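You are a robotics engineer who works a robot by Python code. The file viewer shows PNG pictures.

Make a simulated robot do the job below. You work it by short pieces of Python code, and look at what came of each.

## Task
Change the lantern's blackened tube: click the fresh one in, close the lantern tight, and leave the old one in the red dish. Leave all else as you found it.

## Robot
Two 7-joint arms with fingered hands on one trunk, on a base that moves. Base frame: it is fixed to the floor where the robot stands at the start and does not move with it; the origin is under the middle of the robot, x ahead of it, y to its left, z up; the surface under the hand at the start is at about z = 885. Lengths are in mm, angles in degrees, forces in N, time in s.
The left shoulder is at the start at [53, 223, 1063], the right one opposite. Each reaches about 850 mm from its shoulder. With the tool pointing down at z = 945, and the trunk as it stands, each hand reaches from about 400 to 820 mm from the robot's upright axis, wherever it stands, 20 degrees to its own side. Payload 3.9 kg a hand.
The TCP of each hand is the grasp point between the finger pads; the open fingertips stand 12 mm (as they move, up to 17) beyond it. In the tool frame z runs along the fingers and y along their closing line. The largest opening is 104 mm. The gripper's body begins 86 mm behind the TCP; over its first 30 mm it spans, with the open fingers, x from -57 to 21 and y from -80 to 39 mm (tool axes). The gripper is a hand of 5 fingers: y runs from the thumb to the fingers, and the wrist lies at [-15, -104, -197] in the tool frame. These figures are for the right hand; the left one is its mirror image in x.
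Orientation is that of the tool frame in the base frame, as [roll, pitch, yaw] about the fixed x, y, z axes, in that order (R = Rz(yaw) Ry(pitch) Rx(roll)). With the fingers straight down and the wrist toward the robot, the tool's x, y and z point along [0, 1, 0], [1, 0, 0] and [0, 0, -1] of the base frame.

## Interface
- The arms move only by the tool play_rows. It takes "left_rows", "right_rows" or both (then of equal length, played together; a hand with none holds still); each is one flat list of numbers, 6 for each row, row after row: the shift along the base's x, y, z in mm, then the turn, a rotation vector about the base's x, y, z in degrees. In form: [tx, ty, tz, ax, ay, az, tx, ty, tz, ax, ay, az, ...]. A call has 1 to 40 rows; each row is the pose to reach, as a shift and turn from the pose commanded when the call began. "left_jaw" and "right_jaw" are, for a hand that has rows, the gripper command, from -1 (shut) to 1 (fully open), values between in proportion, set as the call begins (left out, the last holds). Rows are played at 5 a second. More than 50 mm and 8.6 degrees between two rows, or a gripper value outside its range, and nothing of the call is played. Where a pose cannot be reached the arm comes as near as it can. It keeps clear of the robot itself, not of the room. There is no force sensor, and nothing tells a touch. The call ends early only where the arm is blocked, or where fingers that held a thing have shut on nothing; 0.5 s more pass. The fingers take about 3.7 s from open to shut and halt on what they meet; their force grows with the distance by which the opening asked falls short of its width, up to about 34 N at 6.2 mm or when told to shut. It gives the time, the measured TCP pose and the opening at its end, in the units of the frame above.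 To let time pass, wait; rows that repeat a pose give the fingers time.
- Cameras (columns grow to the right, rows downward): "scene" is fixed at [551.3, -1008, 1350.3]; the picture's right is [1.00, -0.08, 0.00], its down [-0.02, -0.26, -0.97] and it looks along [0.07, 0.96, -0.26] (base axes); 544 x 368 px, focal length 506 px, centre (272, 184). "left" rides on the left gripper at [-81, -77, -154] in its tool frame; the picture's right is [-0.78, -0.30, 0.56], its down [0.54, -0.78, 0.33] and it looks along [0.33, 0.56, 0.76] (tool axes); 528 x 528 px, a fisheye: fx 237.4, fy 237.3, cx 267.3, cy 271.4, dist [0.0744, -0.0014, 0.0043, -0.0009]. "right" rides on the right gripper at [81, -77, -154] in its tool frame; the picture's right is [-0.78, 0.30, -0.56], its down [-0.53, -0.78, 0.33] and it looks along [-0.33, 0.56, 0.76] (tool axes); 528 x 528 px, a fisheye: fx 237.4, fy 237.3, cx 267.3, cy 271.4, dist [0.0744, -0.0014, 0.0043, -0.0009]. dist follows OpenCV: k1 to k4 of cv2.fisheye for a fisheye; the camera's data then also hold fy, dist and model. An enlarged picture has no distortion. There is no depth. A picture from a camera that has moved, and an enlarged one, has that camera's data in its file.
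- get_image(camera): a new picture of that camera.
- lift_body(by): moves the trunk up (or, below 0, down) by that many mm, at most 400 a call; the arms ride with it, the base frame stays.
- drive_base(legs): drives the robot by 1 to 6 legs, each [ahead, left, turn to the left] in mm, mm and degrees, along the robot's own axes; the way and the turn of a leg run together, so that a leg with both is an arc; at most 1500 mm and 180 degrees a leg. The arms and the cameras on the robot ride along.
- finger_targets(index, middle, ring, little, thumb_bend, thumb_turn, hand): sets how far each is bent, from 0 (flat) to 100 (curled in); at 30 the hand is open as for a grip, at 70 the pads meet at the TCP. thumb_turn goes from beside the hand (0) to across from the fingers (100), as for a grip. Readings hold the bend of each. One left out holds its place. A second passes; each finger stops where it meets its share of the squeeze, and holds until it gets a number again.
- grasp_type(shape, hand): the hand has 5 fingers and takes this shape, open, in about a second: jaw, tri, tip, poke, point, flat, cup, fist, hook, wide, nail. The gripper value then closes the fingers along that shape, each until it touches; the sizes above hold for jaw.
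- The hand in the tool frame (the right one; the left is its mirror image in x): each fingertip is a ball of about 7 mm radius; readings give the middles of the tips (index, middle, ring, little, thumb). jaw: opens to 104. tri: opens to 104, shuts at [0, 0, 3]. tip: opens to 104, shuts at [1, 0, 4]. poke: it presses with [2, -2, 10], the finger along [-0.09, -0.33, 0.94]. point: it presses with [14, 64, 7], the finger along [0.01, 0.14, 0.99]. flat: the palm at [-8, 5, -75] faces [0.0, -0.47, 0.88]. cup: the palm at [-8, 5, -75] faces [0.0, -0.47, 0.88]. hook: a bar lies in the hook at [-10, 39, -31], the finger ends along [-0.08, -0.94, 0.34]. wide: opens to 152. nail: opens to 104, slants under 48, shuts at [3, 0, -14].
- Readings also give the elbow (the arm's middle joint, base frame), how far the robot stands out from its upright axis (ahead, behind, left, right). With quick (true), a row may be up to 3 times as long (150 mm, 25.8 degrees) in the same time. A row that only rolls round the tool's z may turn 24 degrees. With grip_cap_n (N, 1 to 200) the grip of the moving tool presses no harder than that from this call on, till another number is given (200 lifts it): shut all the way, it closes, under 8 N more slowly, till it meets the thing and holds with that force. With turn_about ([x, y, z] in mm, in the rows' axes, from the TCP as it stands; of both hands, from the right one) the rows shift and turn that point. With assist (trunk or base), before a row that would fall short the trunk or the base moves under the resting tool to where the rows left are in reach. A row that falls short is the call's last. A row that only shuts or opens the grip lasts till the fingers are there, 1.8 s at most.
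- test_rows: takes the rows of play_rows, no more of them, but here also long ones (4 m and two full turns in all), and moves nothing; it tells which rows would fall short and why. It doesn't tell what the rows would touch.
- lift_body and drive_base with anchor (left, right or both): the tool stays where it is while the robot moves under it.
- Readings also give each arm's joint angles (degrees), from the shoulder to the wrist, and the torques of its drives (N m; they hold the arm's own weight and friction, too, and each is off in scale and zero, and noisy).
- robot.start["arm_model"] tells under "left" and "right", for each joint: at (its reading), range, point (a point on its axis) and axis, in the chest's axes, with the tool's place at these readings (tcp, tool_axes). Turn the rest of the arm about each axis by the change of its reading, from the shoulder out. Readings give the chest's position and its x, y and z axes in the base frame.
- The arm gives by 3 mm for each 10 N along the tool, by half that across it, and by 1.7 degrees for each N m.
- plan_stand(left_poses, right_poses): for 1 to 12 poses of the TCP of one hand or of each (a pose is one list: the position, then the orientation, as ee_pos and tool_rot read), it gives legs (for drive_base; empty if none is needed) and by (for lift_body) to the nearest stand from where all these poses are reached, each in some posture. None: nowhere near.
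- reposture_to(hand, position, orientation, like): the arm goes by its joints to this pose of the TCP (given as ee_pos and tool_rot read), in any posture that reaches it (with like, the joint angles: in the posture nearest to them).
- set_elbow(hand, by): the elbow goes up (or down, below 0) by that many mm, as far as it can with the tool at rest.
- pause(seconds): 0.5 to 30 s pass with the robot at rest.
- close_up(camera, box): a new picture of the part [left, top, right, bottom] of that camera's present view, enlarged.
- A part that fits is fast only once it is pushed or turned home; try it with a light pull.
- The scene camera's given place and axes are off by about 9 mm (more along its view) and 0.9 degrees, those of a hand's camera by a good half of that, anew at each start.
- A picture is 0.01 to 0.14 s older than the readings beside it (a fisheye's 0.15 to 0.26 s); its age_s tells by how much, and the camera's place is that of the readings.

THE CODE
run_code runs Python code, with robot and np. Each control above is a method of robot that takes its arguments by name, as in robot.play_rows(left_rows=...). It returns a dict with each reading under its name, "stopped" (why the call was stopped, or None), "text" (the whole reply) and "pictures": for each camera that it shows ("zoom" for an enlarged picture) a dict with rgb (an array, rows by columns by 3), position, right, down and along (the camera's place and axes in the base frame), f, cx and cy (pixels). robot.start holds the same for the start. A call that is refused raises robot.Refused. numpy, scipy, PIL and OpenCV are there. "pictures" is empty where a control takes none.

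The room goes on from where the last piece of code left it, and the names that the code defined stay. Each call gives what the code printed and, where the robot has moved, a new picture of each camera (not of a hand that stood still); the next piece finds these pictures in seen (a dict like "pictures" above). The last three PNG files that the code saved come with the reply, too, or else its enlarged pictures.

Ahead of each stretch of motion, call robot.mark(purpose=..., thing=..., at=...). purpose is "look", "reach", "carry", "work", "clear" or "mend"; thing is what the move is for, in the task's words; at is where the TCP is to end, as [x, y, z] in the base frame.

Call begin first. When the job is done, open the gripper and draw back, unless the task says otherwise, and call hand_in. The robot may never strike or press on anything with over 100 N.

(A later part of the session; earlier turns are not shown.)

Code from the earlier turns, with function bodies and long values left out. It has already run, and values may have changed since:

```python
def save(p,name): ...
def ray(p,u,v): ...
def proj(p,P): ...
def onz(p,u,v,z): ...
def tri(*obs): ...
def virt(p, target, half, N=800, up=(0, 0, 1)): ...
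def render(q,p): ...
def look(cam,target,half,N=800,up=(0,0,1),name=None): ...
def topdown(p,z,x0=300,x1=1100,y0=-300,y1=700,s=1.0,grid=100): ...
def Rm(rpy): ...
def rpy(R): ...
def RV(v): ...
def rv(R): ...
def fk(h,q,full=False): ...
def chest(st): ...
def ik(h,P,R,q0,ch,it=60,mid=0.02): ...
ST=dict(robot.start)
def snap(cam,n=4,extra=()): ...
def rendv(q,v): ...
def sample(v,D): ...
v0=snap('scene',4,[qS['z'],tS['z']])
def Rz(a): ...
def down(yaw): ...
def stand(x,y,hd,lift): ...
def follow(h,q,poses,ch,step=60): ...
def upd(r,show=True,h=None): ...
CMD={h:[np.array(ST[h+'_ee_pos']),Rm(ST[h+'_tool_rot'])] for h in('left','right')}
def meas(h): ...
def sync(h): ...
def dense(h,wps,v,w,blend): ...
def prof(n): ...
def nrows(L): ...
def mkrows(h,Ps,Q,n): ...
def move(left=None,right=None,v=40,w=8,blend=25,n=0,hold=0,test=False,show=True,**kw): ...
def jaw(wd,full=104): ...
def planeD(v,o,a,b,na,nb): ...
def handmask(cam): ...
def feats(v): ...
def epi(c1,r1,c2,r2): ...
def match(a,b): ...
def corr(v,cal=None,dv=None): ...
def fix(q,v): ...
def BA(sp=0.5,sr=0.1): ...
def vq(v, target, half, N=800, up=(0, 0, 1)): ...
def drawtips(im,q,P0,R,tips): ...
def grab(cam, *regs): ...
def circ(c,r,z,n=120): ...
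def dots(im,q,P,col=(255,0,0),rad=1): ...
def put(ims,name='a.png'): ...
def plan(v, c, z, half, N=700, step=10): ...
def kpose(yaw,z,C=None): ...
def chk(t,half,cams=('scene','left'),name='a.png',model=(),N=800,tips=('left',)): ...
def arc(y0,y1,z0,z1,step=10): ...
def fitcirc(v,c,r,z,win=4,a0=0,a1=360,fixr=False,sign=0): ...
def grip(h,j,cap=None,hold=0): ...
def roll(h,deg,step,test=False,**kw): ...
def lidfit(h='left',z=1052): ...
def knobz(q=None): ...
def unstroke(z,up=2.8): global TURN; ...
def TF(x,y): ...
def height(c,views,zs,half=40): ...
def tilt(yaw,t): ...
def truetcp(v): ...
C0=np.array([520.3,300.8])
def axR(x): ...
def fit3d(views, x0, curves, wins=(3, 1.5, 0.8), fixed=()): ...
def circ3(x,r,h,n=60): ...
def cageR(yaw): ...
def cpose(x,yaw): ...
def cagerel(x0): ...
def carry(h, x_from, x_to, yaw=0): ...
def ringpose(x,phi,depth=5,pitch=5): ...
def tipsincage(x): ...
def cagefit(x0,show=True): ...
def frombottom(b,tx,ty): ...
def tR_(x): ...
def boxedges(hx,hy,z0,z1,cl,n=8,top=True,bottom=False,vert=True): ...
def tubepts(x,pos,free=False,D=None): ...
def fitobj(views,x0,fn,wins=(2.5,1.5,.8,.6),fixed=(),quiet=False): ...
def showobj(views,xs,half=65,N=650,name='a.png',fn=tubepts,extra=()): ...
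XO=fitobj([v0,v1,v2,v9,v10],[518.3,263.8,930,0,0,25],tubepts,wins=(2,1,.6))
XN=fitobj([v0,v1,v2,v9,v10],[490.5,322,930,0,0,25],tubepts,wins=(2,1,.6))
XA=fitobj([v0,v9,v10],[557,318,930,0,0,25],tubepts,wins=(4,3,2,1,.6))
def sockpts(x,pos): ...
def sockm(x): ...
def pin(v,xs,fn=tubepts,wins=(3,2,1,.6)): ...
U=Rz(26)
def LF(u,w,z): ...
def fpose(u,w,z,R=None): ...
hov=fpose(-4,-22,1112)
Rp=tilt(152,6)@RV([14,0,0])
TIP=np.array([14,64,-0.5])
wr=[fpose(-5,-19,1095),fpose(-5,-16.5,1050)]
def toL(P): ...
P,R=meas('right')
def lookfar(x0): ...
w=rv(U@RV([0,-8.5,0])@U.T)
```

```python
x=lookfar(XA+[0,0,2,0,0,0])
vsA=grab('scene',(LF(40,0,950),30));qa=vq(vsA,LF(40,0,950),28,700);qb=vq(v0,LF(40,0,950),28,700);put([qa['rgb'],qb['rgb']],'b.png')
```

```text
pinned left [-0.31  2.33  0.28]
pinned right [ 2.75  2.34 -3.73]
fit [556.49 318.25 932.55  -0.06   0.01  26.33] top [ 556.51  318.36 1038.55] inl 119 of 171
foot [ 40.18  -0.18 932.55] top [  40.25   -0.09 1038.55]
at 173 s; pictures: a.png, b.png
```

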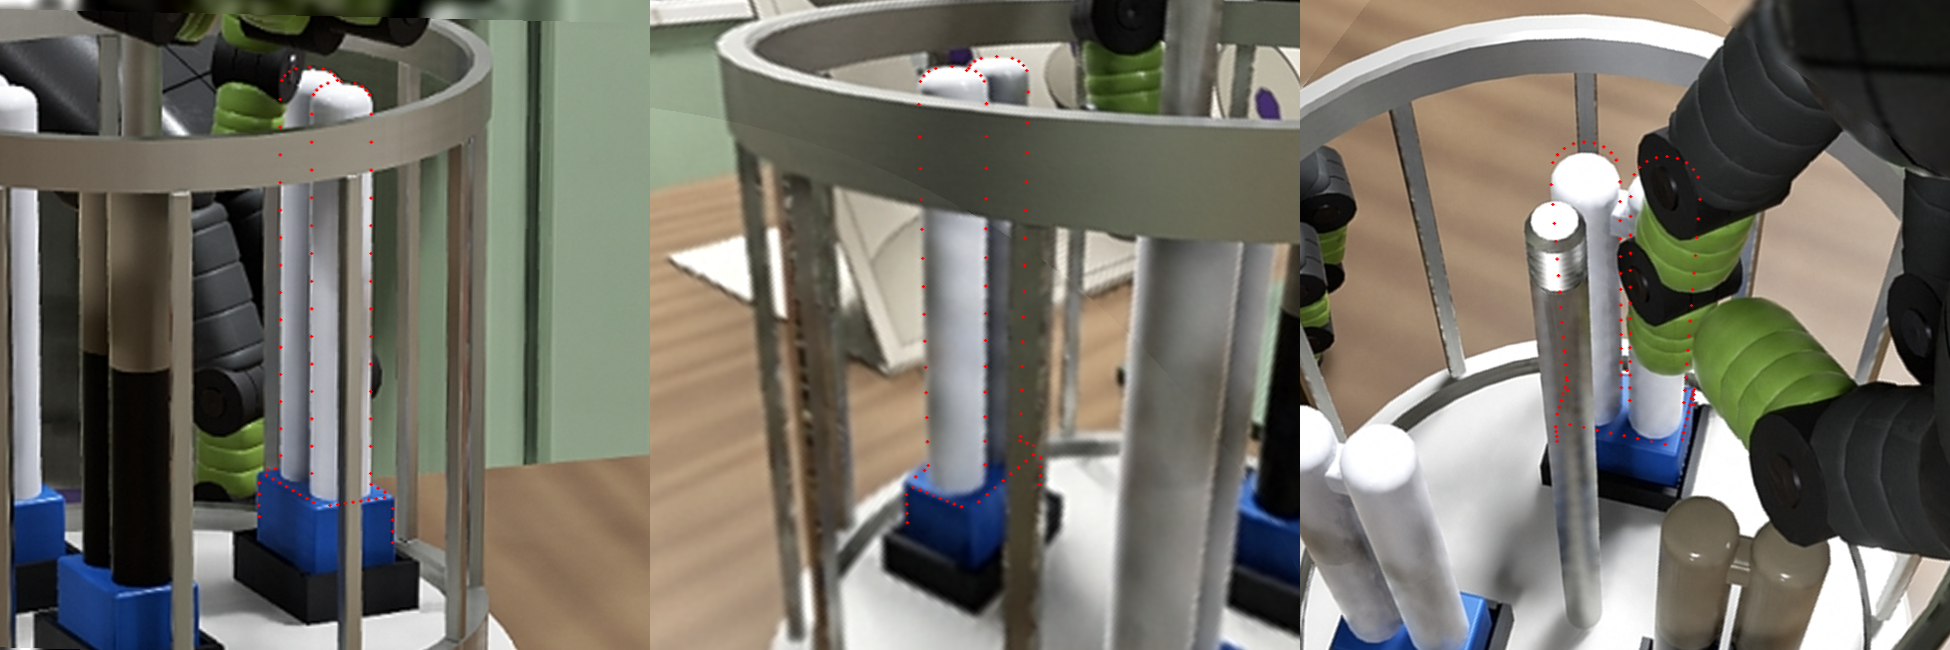

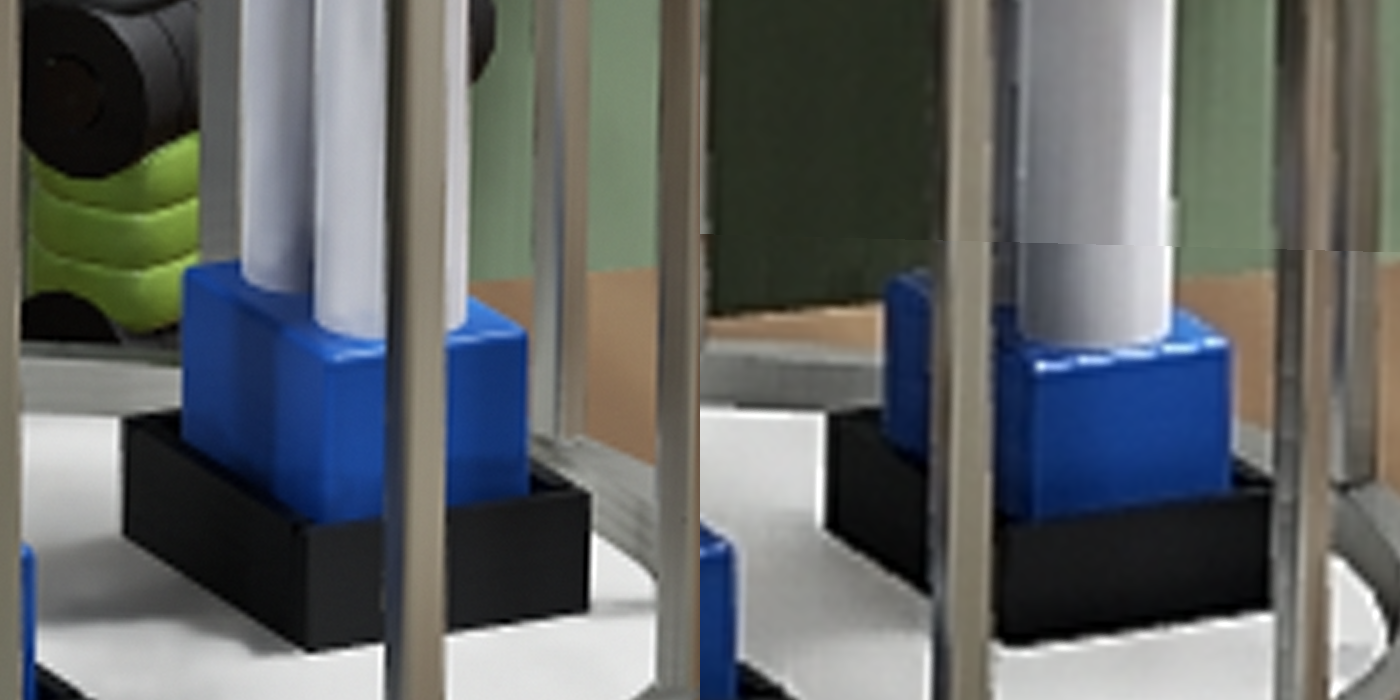

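```python
Rp2=tilt(152,12)@RV([14,0,0])
wr=[fpose(17,-13,1052),fpose(40.3,-0.5,1054,Rp2),fpose(40.3,-0.3,1047,Rp2)]
move(right=wr,test=True)
move(right=wr,v=10,blend=4)
P,R=meas('right');print(toL(P+np.array(ST['right_fingertips'])@R.T)[[0,4]])
def lookpin(t,half,N=660,name='a.png',tips=('right',),model=(),xs=None,cams=('scene','left','right')):
    ims=[];out={}
    for c in cams:
        v=grab(c,(t,half)) if c=='scene' else grab(c,(t,half),(LF(0,0,985),80))
        if c!='scene':pin(v,xs or [XO,XN,XA],wins=(3,2,1,.6))
        q=vq(v,t,half,N);im=q['rgb'].copy();out[c]=q
        for m in model:dots(im,q,m)
        for h in tips:drawtips(im,q,*(truetcp(v) if c==h else meas(h)),np.array(ST[h+'_fingertips']))
        ims.append(im)
    put(ims,name);return out
o=lookpin(LF(40,0,1045),30,model=[np.array([LF(40.3,0,z) for z in range(1020,1065,3)])])
P,R=truetcp(o['right']['v']);print(toL(P+np.array(ST['right_fingertips'])@R.T)[[0,4]])
```

```text
2 rows: right hand would fall short: row 2 (row 2: joint 7 at its end (1 is at the shoulder); short by 8.0 mm and 2.0 degrees; another posture of the arm reaches the last pose; with assist the robot looks for a place from which the rows are in reach)
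right fingertips at the last pose, as now bent (base frame): [[556.0, 317.0, 1047.0], [564.0, 251.0, 1112.0], [578.0, 243.0, 1115.0], [589.0, 237.0, 1117.0], [547.0, 294.0, 1081.0]]
rows 8 t 175.3 stopped None
right [ 537.6  249.9 1065.8] [-166.1, -10.7, 151.7] err [-4.69 -5.47  7.04] [-0.53 -1.19 -0.32] w 0.0 
  q [84.1, 21.2, -75.5, 75.8, -91.1, 76.1, -172.1] tq [13.15, -0.89, 8.06, 1.45, 0.22, -0.27, -0.04] 
  tips [[13.9, 63.1, 0.0], [-9.7, -7.3, -58.0], [-24.9, -9.0, -62.2], [-36.6, -9.4, -67.6], [17.9, 31.0, -26.6]] [29.0, 100.0, 100.0, 100.0, 98.0, 87.0]
[[  33.37   -4.21 1053.49]
 [  14.59  -20.53 1087.18]]
pinned left [-0.29  0.82 -1.4 ]
pinned right [ 1.26  1.23 -0.97]
[[  35.03   -3.66 1052.51]
 [  16.26  -19.98 1086.2 ]]
at 175 s; pictures: scene, right, a.png
```

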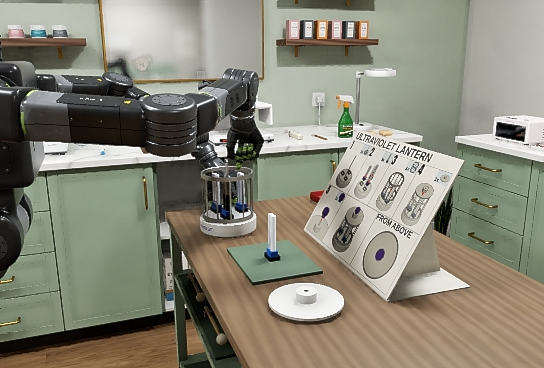

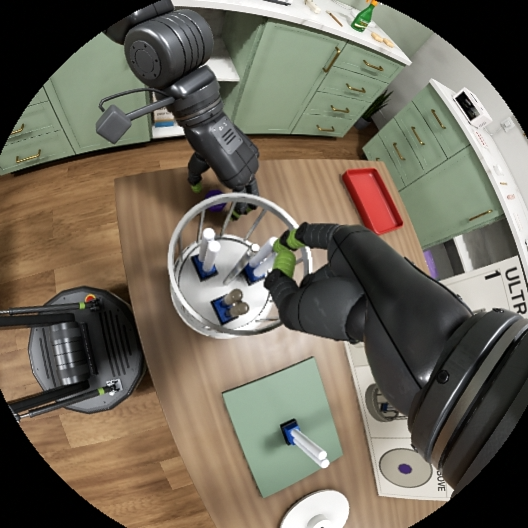

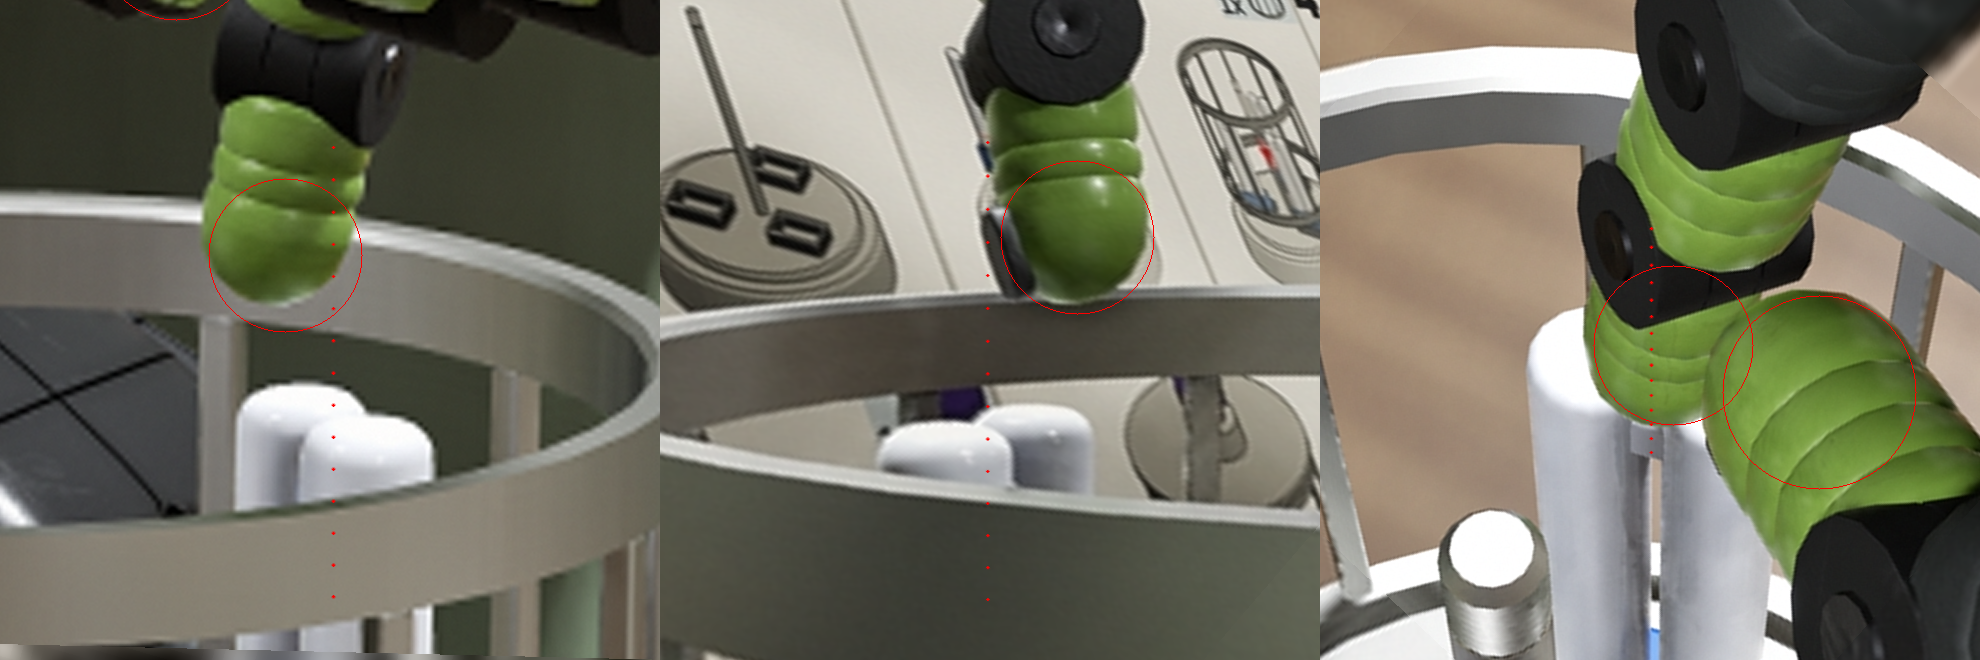

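```python
print({k:v for k,v in ST.items() if k not in robot.start})
KEYS=set(robot.start.keys())
sync('right')
Rp2=tilt(144,10)@RV([14,0,0])
def ok(**kw):
    r=move(test=True,**kw);assert 'every row is in reach' in r['text']
ok(right=[fpose(40.3,-0.5,1051,Rp2),fpose(40.3,-0.3,1033,Rp2)],v=5)
print(toL(tri((o['scene'],277,230),(o['left'],412,228),(o['right'],342,347))[0]))
```

```text
{"left joints allow a turn about the tool's z of": [0.0, 0.0], "right joints allow a turn about the tool's z of": [130.0, 0.0], 'stopped in row 5 (right hand)': 'the held thing left the tool; the commanded pose is now the measured one', 'stopped in row 6 (right hand)': 'the held thing left the tool; the commanded pose is now the measured one', 'right hand out of reach, approached as far as the arm can': 'row 6 (row 6: joint 7 at its end (1 is at the shoulder); short by 4.0 mm and 1.0 degrees)'}
7 rows: every row is in reach
right fingertips at the last pose, as now bent (base frame): [[556.0, 317.0, 1032.0], [554.0, 252.0, 1099.0], [566.0, 243.0, 1103.0], [576.0, 235.0, 1105.0], [543.0, 296.0, 1066.0]]
[  33.22   -3.07 1055.  ]
at 175 s; pictures: scene
```

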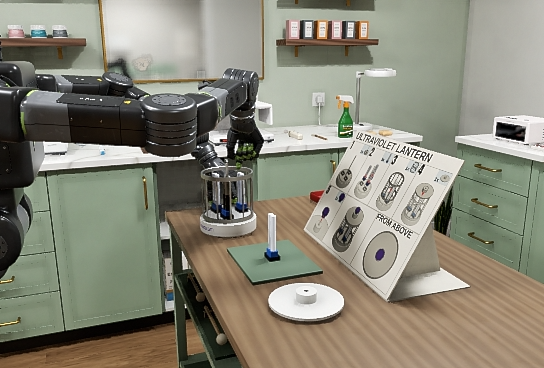

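```python
def upd(r,show=True,h=None):
    for k,v in r.items():
        if k in KEYS and k not in('pictures','text'): ST[k]=v
        elif k not in('pictures','text'): print('  !!',k,v)
    if show:
        print('t',ST['time'],'stopped',r['stopped'])
        for a in (('left','right') if h is None else (h,)):
            print(a,ST[a+'_ee_pos'],ST[a+'_tool_rot'],'w',ST[a+'_width'],'q',ST[a+'_joint angles'],'tq',ST[a+'_joint torques'])
    return r
move(right=[fpose(40.3,-1,1046.5,Rp2)],v=5,w=4)
o=lookpin(LF(40,0,1045),30,model=[np.array([LF(40.3,0,z) for z in range(1020,1065,3)])])
o2=chk(LF(0,-5,1075),40,cams=('right',),tips=(),N=600,name='b.png')
```

```text
!! right joints allow a turn about the tool's z of [120.0, 0.0]
rows 4 t 176.5 stopped None
right [ 534.   256.1 1058.2] [-166.0, -9.7, 144.4] err [ 0.35 -1.5  -0.64] [-0.18 -0.24  0.4 ] w 0.0 
  q [84.1, 21.3, -77.2, 78.9, -95.4, 74.3, -161.6] tq [12.49, -0.38, 8.44, 1.19, 0.1, -0.4, -0.06] 
  tips [[13.9, 63.1, 0.0], [-9.7, -7.3, -58.0], [-24.9, -9.0, -62.2], [-36.6, -9.4, -67.6], [17.9, 31.0, -26.6]] [29.0, 100.0, 100.0, 100.0, 98.0, 87.0]
pinned left [-0.47  0.87 -1.09]
pinned right [-0.22  0.83  0.95]
at 177 s; pictures: scene, right, a.png, b.png
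```

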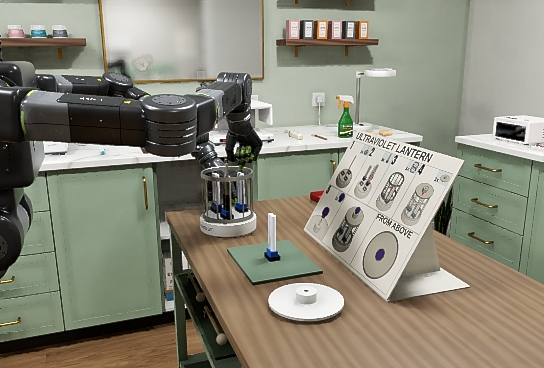

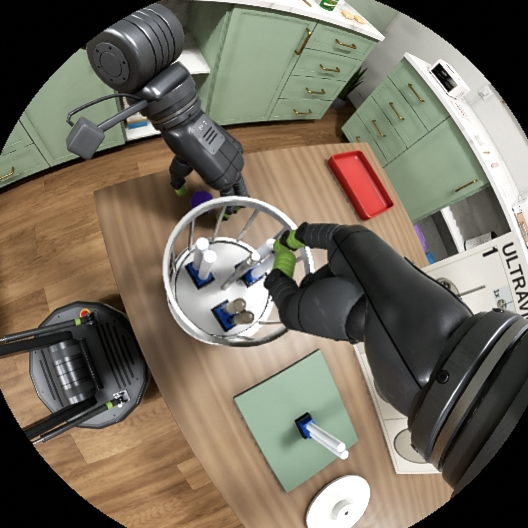

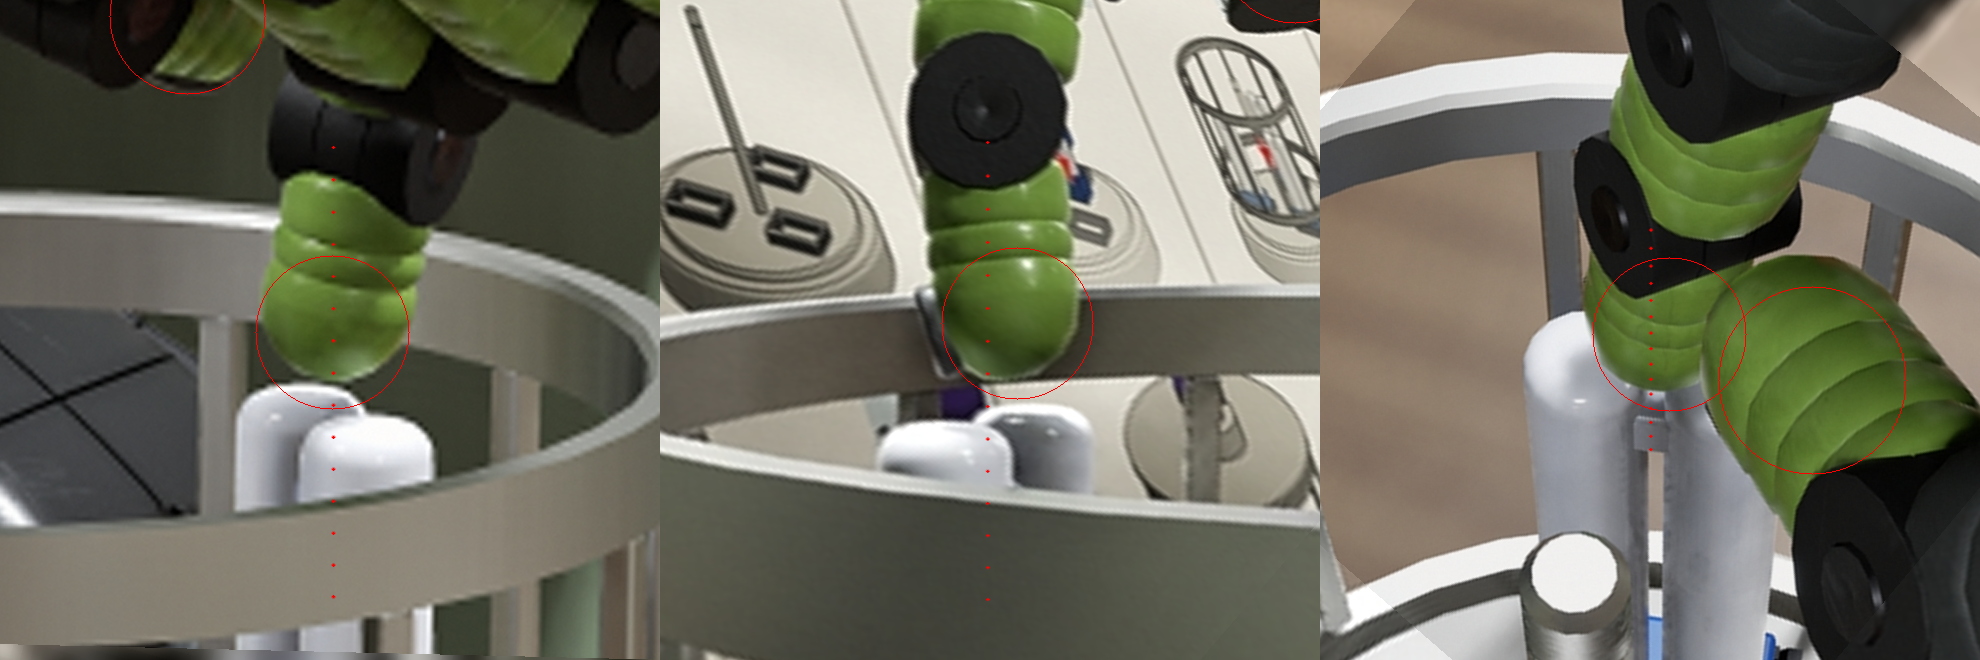

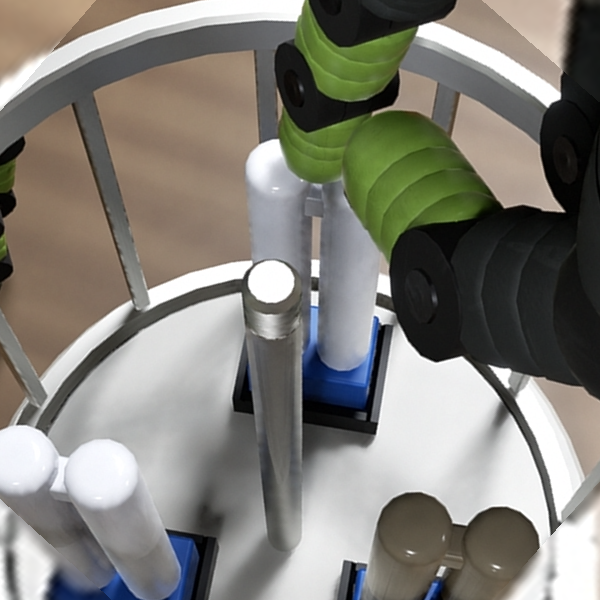

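```python
PP=CMD['right'][0]+[0,1.9,0]
move(right=[(PP+[0,0,-1.5],None),(PP+[0,0,-9],None)],v=2.2,blend=0)
def cmpbase(u,w,name='b.png'):
    v=grab('scene',(LF(u,w,950),30));qa=vq(v,LF(u,w,950),28,700);qb=vq(v0,LF(u,w,950),28,700);ims=[qa['rgb'].copy(),qb['rgb'].copy()]
    for im in ims:dots(im,qa,np.array([LF(u+a,w+b,953.2) for a in(-8,8) for b in np.arange(-14,15,2)]+[LF(u+a,w-14,953.2) for a in np.arange(-8,9,2)]))
    put(ims,name)
cmpbase(40.3,0)
o=lookpin(LF(40,0,1045),30,model=[np.array([LF(40.3,0,z) for z in range(1020,1065,3)])])
```

```text
!! right joints allow a turn about the tool's z of [120.0, 0.0]
rows 6 t 178.2 stopped None
right [ 536.   259.7 1053.2] [-166.9, -10.1, 144.1] err [2.35 0.2  3.36] [ 0.78 -0.44 -0.06] w 0.0 
  q [83.4, 21.3, -77.3, 79.0, -96.2, 72.9, -161.1] tq [9.93, 0.22, 5.4, 1.06, -0.06, 0.18, -0.1] 
  tips [[13.9, 63.1, 0.0], [-9.7, -7.3, -58.0], [-24.9, -9.0, -62.2], [-36.6, -9.4, -67.6], [17.9, 31.0, -26.6]] [28.0, 100.0, 100.0, 100.0, 98.0, 87.0]
pinned left [-0.7   0.99  0.41]
pinned right [0.79 2.04 0.21]
at 178 s; pictures: scene, right, b.png, a.png
```

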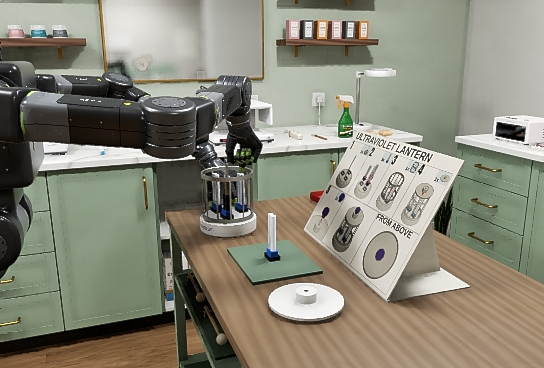

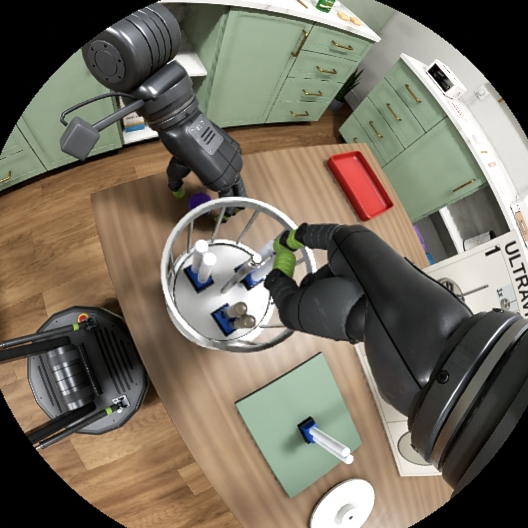

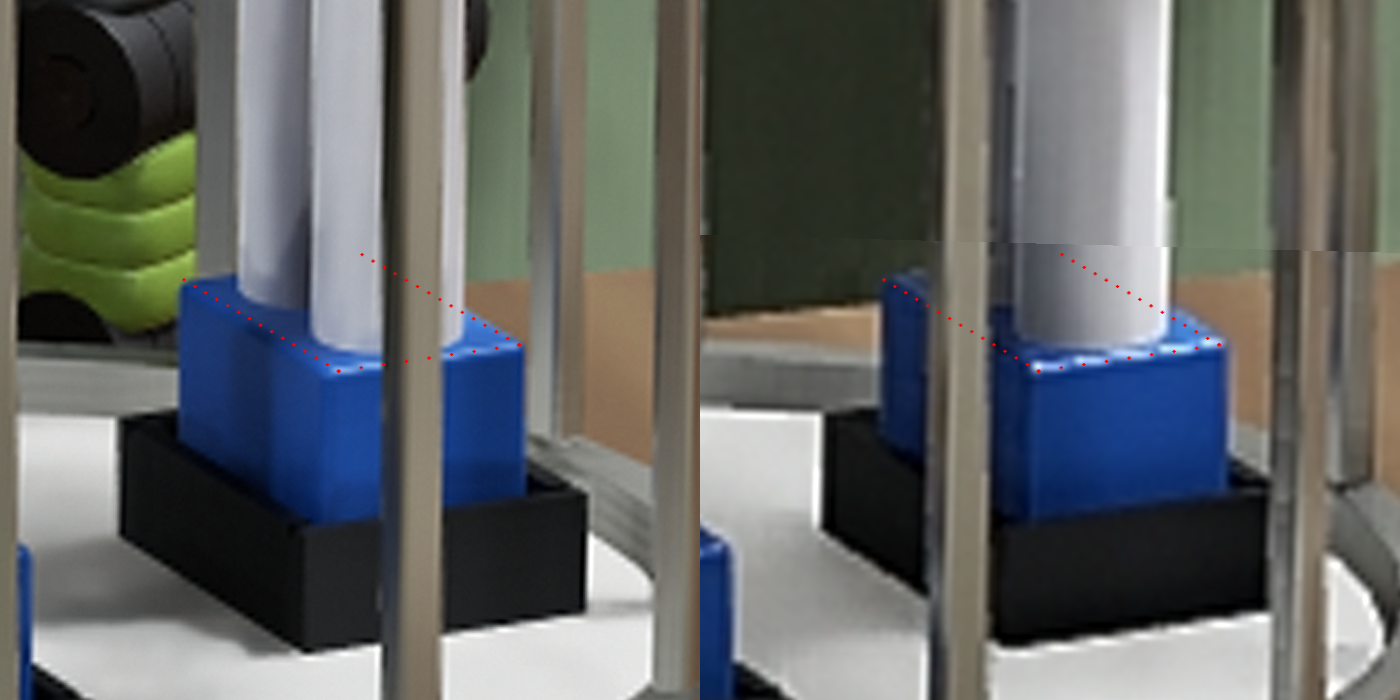

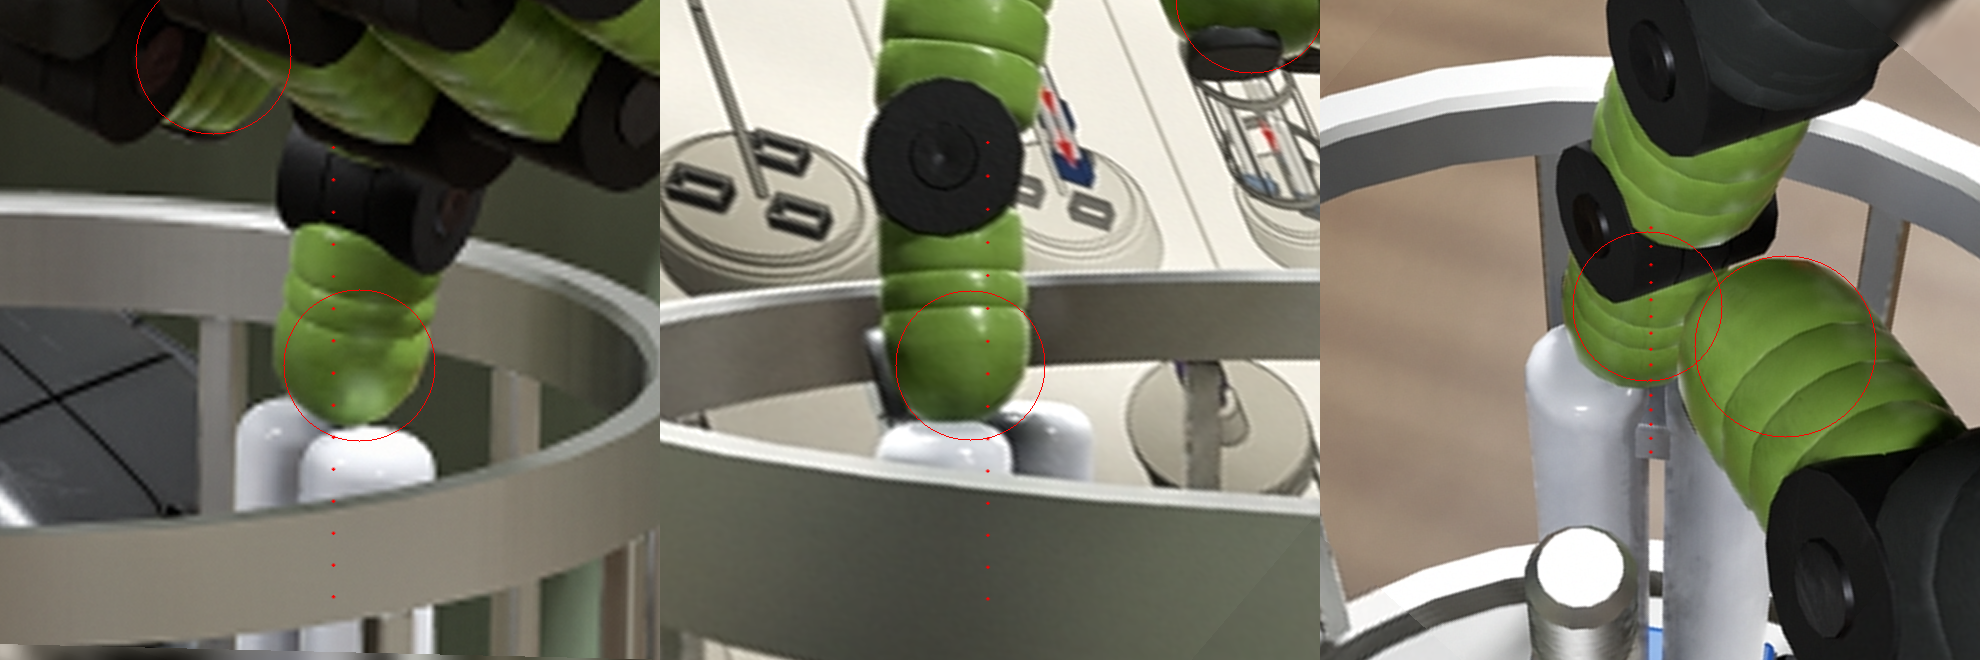

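```python
move(right=[(PP+[-1.2,-0.8,-12.5],None)],v=2.2,hold=1)
o=lookpin(LF(40,0,1045),30,model=[np.array([LF(40.3,0,z) for z in range(1020,1065,3)])],cams=('scene','left'))
robot.mark(purpose='reach',thing='blackened tube',at=[518,264,1028])
RG=tilt(116,-6)
wr=[(PP+[0,0,25],None),(PP+[-4,-3,55],tilt(135,3)@RV([8,0,0])),(LF(-18,-32,1115),RG)]
ok(right=wr)
move(right=wr,v=22,blend=12)
cmpbase(40.3,0)
```

```text
!! right joints allow a turn about the tool's z of [120.0, 0.0]
rows 2 t 179.0 stopped None
right [ 533.2  259.6 1052.8] [-167.5, -10.3, 144.2] err [0.75 0.9  6.46] [ 1.37 -0.62 -0.06] w 0.0 
  q [83.1, 21.6, -77.3, 79.4, -96.5, 72.3, -161.0] tq [8.65, 0.19, 3.47, 1.18, -0.1, 0.59, -0.15] 
  tips [[14.4, 64.0, -1.0], [-9.7, -7.3, -58.0], [-24.9, -9.0, -62.2], [-36.6, -9.4, -67.6], [17.9, 31.0, -26.6]] [28.0, 100.0, 100.0, 100.0, 98.0, 87.0]
pinned left [-0.42  1.1   0.14]
7 rows: every row is in reach
right fingertips at the last pose, as now bent (base frame): [[570.0, 305.0, 1114.0], [514.0, 258.0, 1172.0], [518.0, 244.0, 1180.0], [523.0, 233.0, 1185.0], [537.0, 296.0, 1139.0]]
  !! right joints allow a turn about the tool's z of [110.0, -40.0]
rows 8 t 181.1 stopped None
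right [ 518.6  263.5 1114.9] [179.9, 6.0, 116.4] err [ 0.45 -0.65 -0.1 ] [ 0.04 -0.09  0.41] w 96.4 
  q [94.9, 18.9, -85.0, 98.9, -121.0, 86.5, -114.0] tq [11.72, 0.53, 8.49, -0.43, -0.5, -0.13, -0.05] 
  tips [[14.2, 63.5, 0.6], [-9.7, -7.3, -58.0], [-24.9, -9.0, -62.2], [-36.6, -9.4, -67.6], [17.9, 31.0, -26.6]] [29.0, 100.0, 100.0, 100.0, 98.0, 87.0]
at 181 s; pictures: scene, right, a.png, b.png
```

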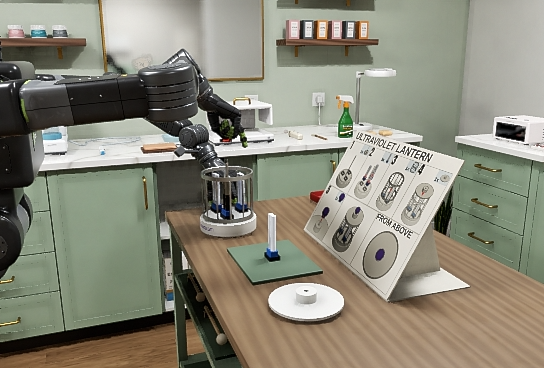

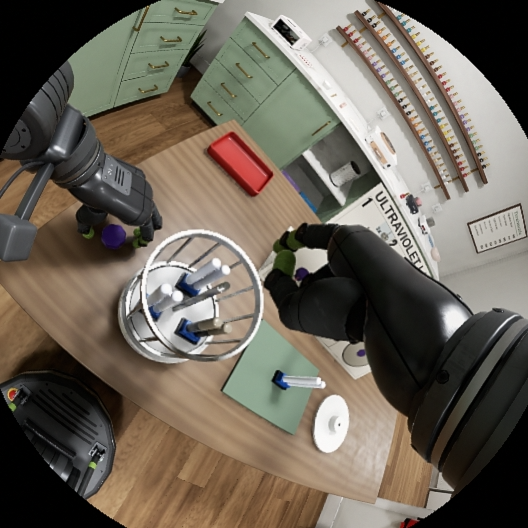

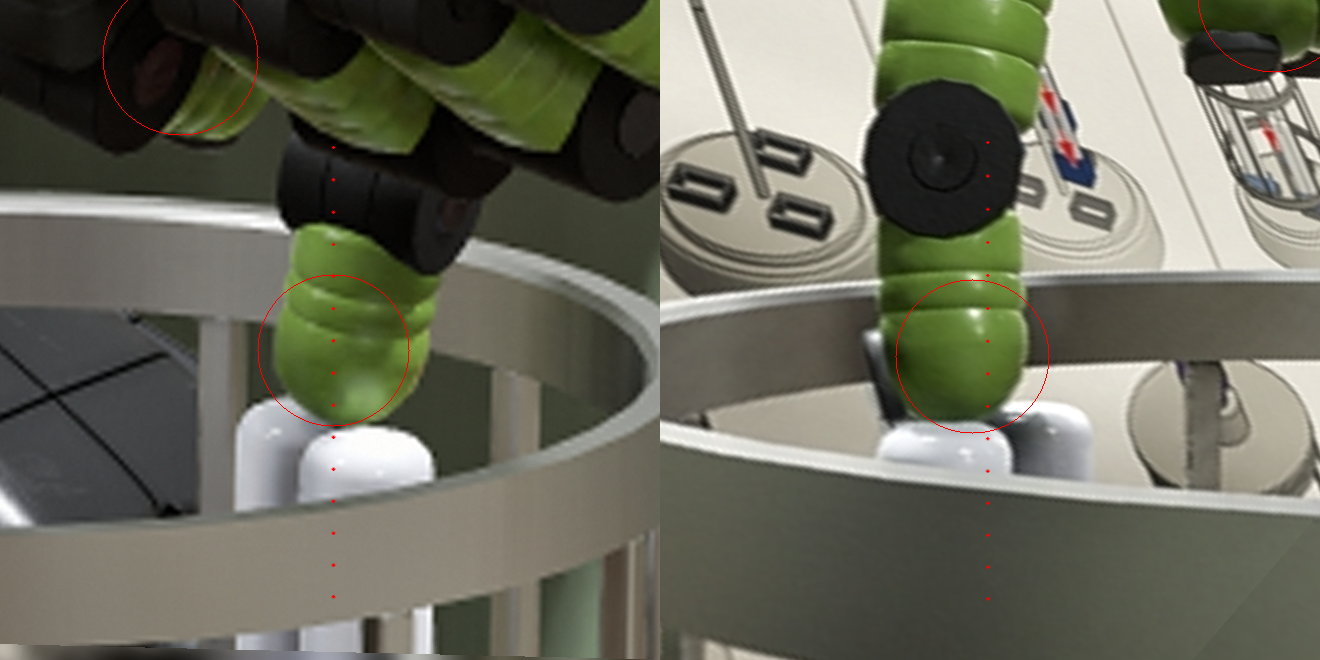

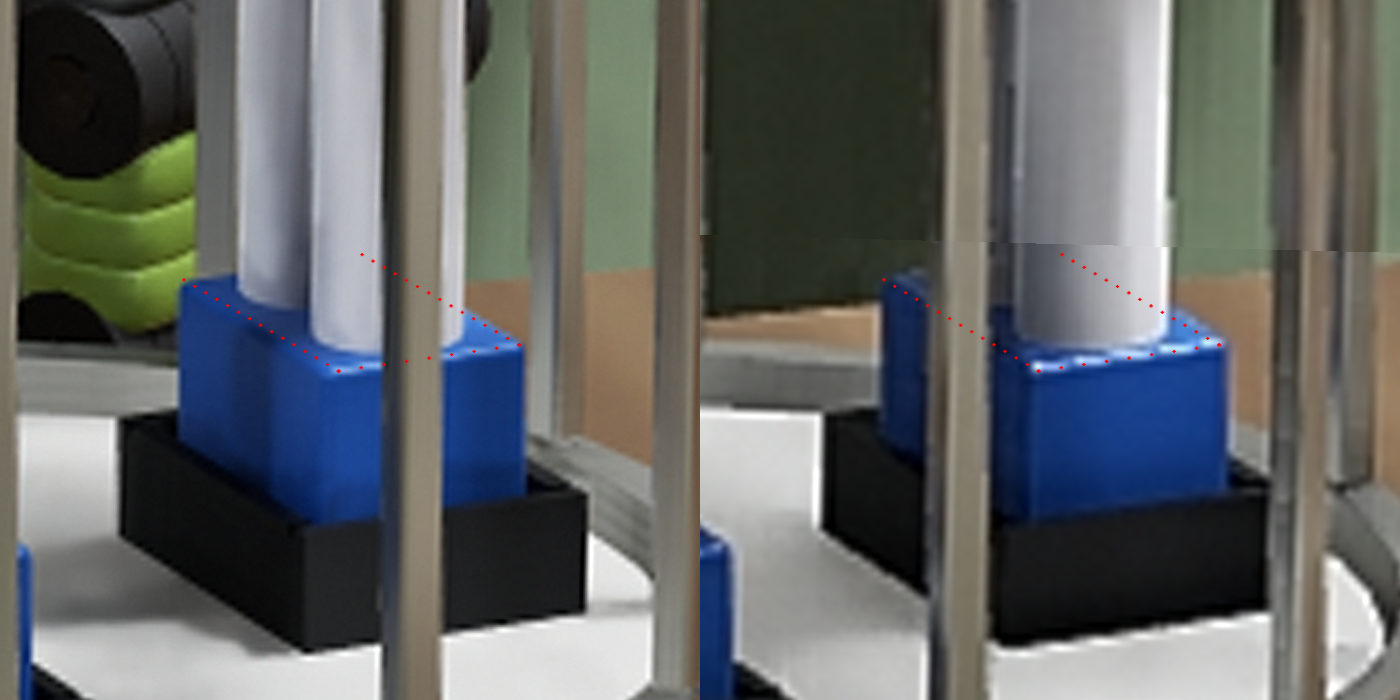

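```python
r=upd(robot.grasp_type(shape='tip',hand='right'),h='right');print(ST['right_fingertips'],ST['right_bend'])
GO=np.array([0.4,-0.4,3.6])
def gpose(top,R,depth=9.5): return (np.array(top)-[0,0,depth]-R@GO,R)
PG=gpose(LF(-18,-32,1037.2),RG)[0];print(PG)
move(right=[(PG+[0,0,50],RG)],right_jaw=jaw(18),v=4,hold=1)
move(right=[(PG+[0,0,20],RG)],v=10)
o=lookpin(LF(-18,-32,1048),35,model=[np.array([LF(-18,-32,z) for z in range(1020,1065,3)])])
def tipsL(o,h='right'):
    P,R=truetcp(o[h]['v']);T=toL(P+np.array(ST[h+'_fingertips'])@R.T)[[0,4]];print('tips',T,'mid',T.mean(0));return T
tipsL(o);cmpbase(-18.2,31.8)
```

```text
t 182.0 stopped None
right [518.8, 263.2, 1114.8] [-179.9, 5.9, 116.5] w 99.6 q [94.9, 18.9, -84.9, 98.8, -120.9, 86.5, -114.2] tq [11.55, 0.11, 8.5, -0.2, -0.54, -0.05, -0.04]
[[0.4, 57.9, 1.2], [-9.0, -4.3, -47.3], [-25.2, -6.8, -56.6], [-36.3, -9.5, -62.5], [0.3, -57.2, 2.8]] [30.0, 93.0, 96.0, 97.0, 33.0, 97.0]
[ 518.52  264.3  1031.32]
  !! right joints allow a turn about the tool's z of [120.0, -40.0]
rows 10 t 184.4 stopped None
right [ 519.3  264.5 1079.4] [-179.9, 6.0, 116.0] err [ 0.78  0.2  -1.92] [-0.04  0.09 -0.01] w 14.4 
  q [91.9, 18.8, -87.5, 99.2, -124.4, 84.5, -111.9] tq [11.4, -0.27, 8.45, -0.1, -0.59, -0.14, -0.04] 
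  tips [[0.1, 15.9, 3.3], [-9.0, -4.3, -47.3], [-24.0, -6.9, -55.6], [-37.1, -8.2, -61.8], [-0.8, -16.9, 3.4]] [62.0, 93.0, 95.0, 96.0, 64.0, 100.0]
  !! right joints allow a turn about the tool's z of [120.0, -40.0]
rows 5 t 185.9 stopped None
right [ 519.   263.9 1051.3] [-179.9, 6.0, 116.0] err [ 0.48 -0.4  -0.02] [-0.04  0.09 -0.01] w 14.7 
  q [89.4, 18.9, -89.6, 99.5, -127.4, 82.5, -110.4] tq [11.29, 0.18, 8.3, 0.73, -0.65, 0.0, -0.01] 
  tips [[0.1, 15.9, 3.3], [-9.0, -4.3, -47.3], [-24.0, -6.9, -55.6], [-37.1, -8.2, -61.8], [-0.8, -16.9, 3.4]] [62.0, 93.0, 95.0, 96.0, 64.0, 100.0]
pinned left [-0.6   1.08  0.21]
pinned right [0.92 0.12 0.29]
tips [[  -0.58  -33.14 1048.27]
 [ -33.38  -34.04 1048.32]] mid [ -16.98  -33.59 1048.3 ]
at 186 s; pictures: scene, right, a.png, b.png
```

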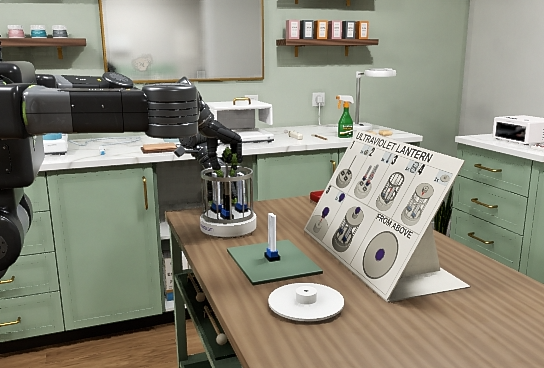

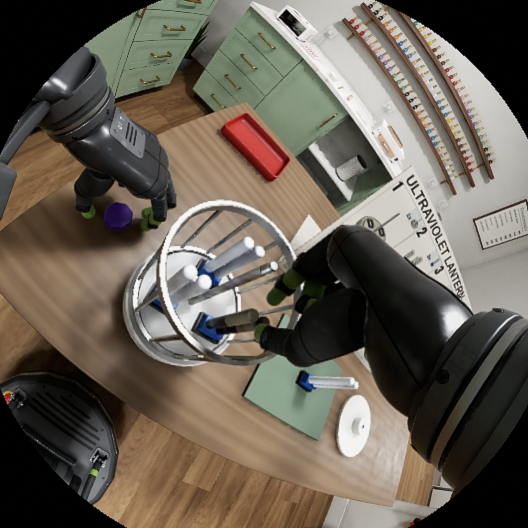

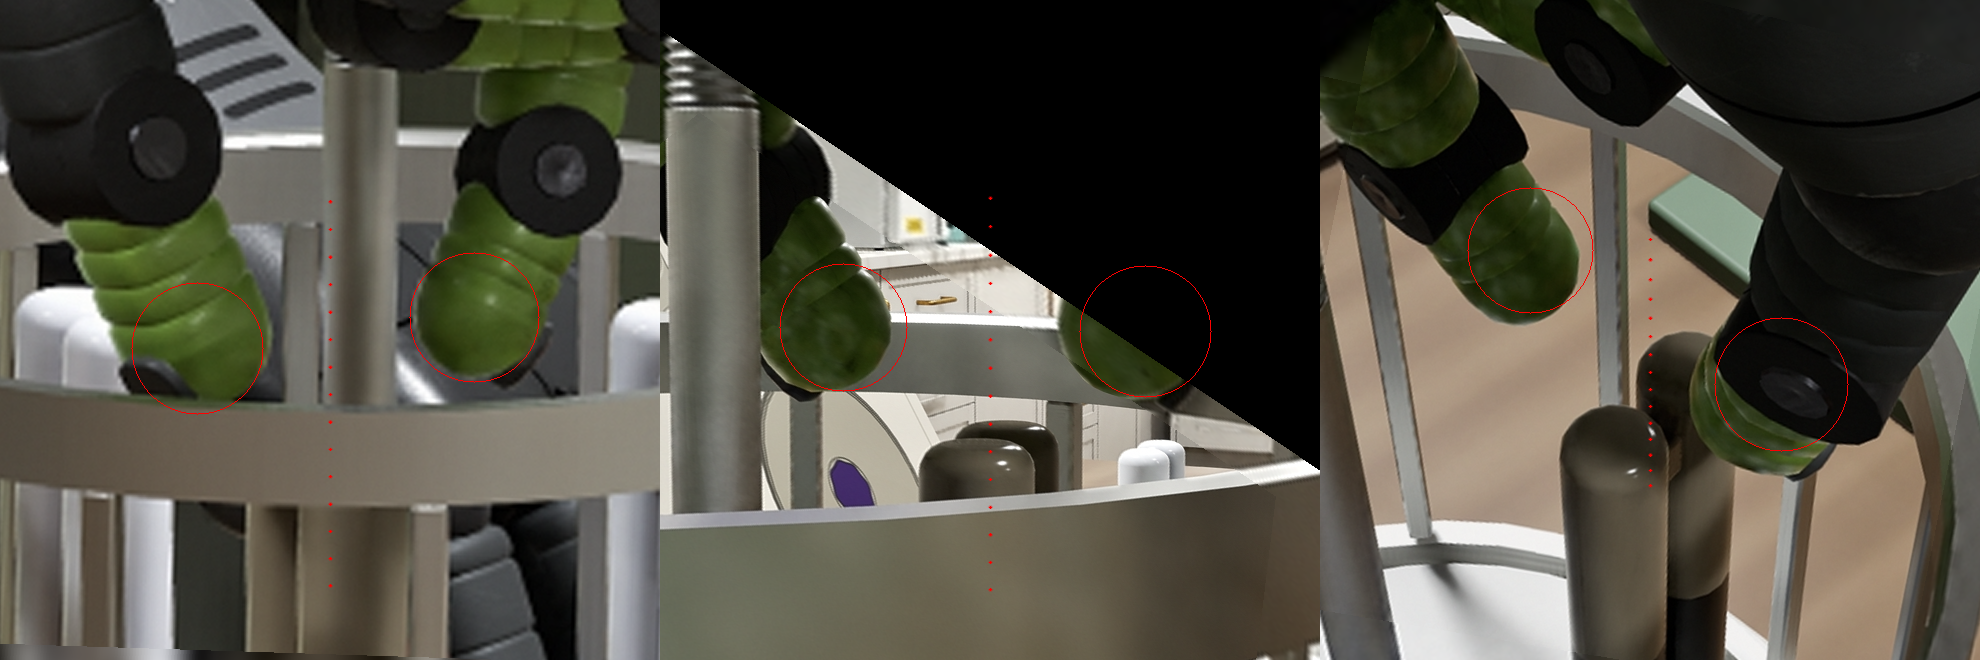

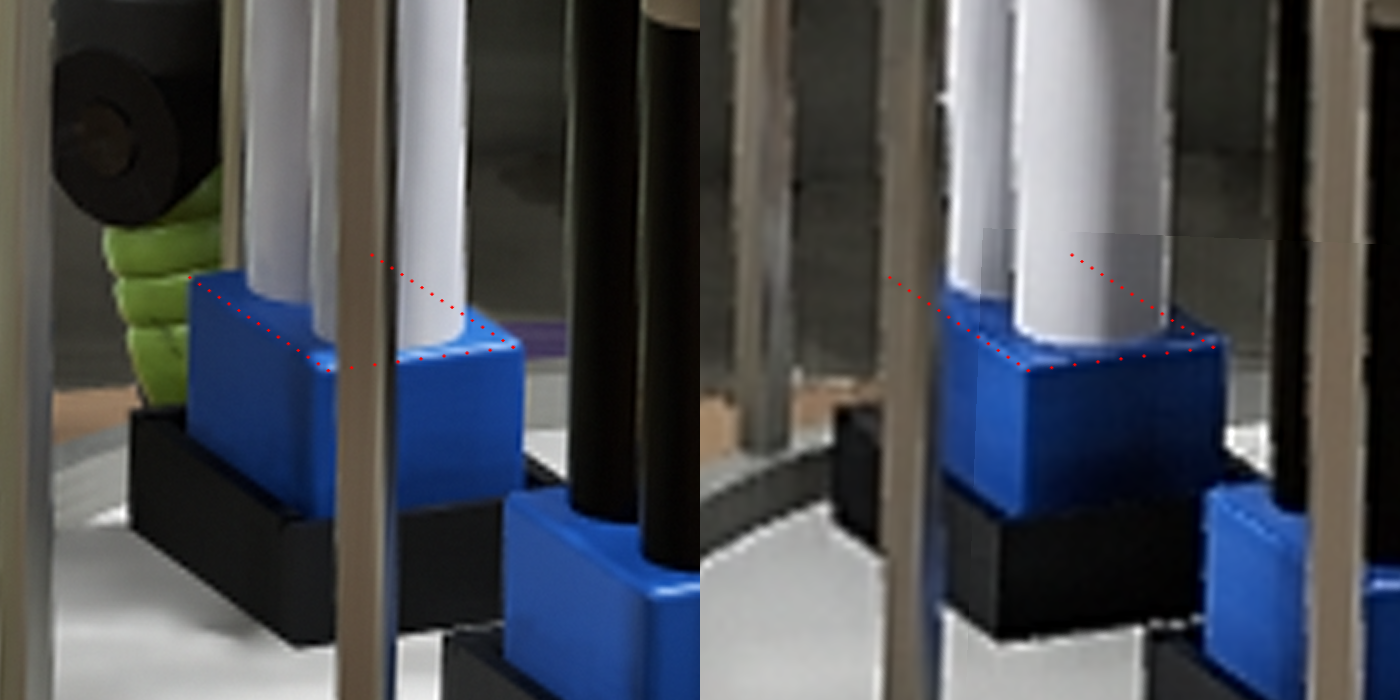

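```python
PG=PG+U@[-1.3,0.3,-0.5]
move(right=[(PG+[0,0,14],RG),(PG,RG)],v=5,blend=0)
o=lookpin(LF(-18,-32,1035),35,model=[np.array([LF(-18,-32,z) for z in range(1020,1065,3)])],name='b.png');tipsL(o)
grip('right',-1,15)
o=lookpin(LF(-18,-32,1035),35,model=[np.array([LF(-18,-32,z) for z in range(1020,1065,3)])]);tipsL(o)
```

```text
!! right joints allow a turn about the tool's z of [120.0, -40.0]
rows 6 t 187.4 stopped None
right [ 516.8  265.7 1027.5] [-179.8, 6.0, 116.0] err [-0.42  1.7  -3.32] [-0.09  0.18 -0.02] w 14.7 
  q [87.4, 18.7, -91.2, 99.3, -129.8, 81.0, -109.1] tq [11.53, -1.08, 8.66, 0.62, -0.62, -0.08, -0.04] 
  tips [[0.1, 15.9, 3.3], [-9.0, -4.3, -47.3], [-24.0, -6.9, -55.6], [-37.1, -8.2, -61.8], [-0.8, -16.9, 3.4]] [62.0, 93.0, 95.0, 96.0, 64.0, 100.0]
pinned left [-0.64  1.06  0.21]
pinned right [-1.51  1.85  2.99]
tips [[  -3.19  -27.94 1027.14]
 [ -35.99  -28.84 1027.25]] mid [ -19.59  -28.39 1027.19]
  !! right joints allow a turn about the tool's z of [120.0, -40.0]
rows 1 t 188.8 stopped None
right [ 516.4  265.3 1027.9] [-179.9, 6.0, 116.0] err [-0.82  1.3  -2.92] [-0.04  0.09 -0.01] w 6.9 
  q [87.4, 18.8, -91.2, 99.5, -129.8, 81.1, -109.0] tq [11.54, -0.17, 8.58, 0.84, -0.51, -0.02, -0.03] 
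  tips [[0.4, 10.3, 4.5], [-9.2, -3.2, -52.6], [-24.7, -7.1, -62.4], [-35.4, -8.0, -67.1], [0.3, -10.4, 2.8]] [67.0, 97.0, 99.0, 100.0, 67.0, 100.0]
pinned left [-0.72  1.08 -0.76]
pinned right [-0.94  1.31  0.81]
tips [[  -9.05  -28.68 1024.18]
 [ -29.74  -28.6  1025.91]] mid [ -19.4   -28.64 1025.05]
at 189 s; pictures: scene, right, b.png, a.png
```

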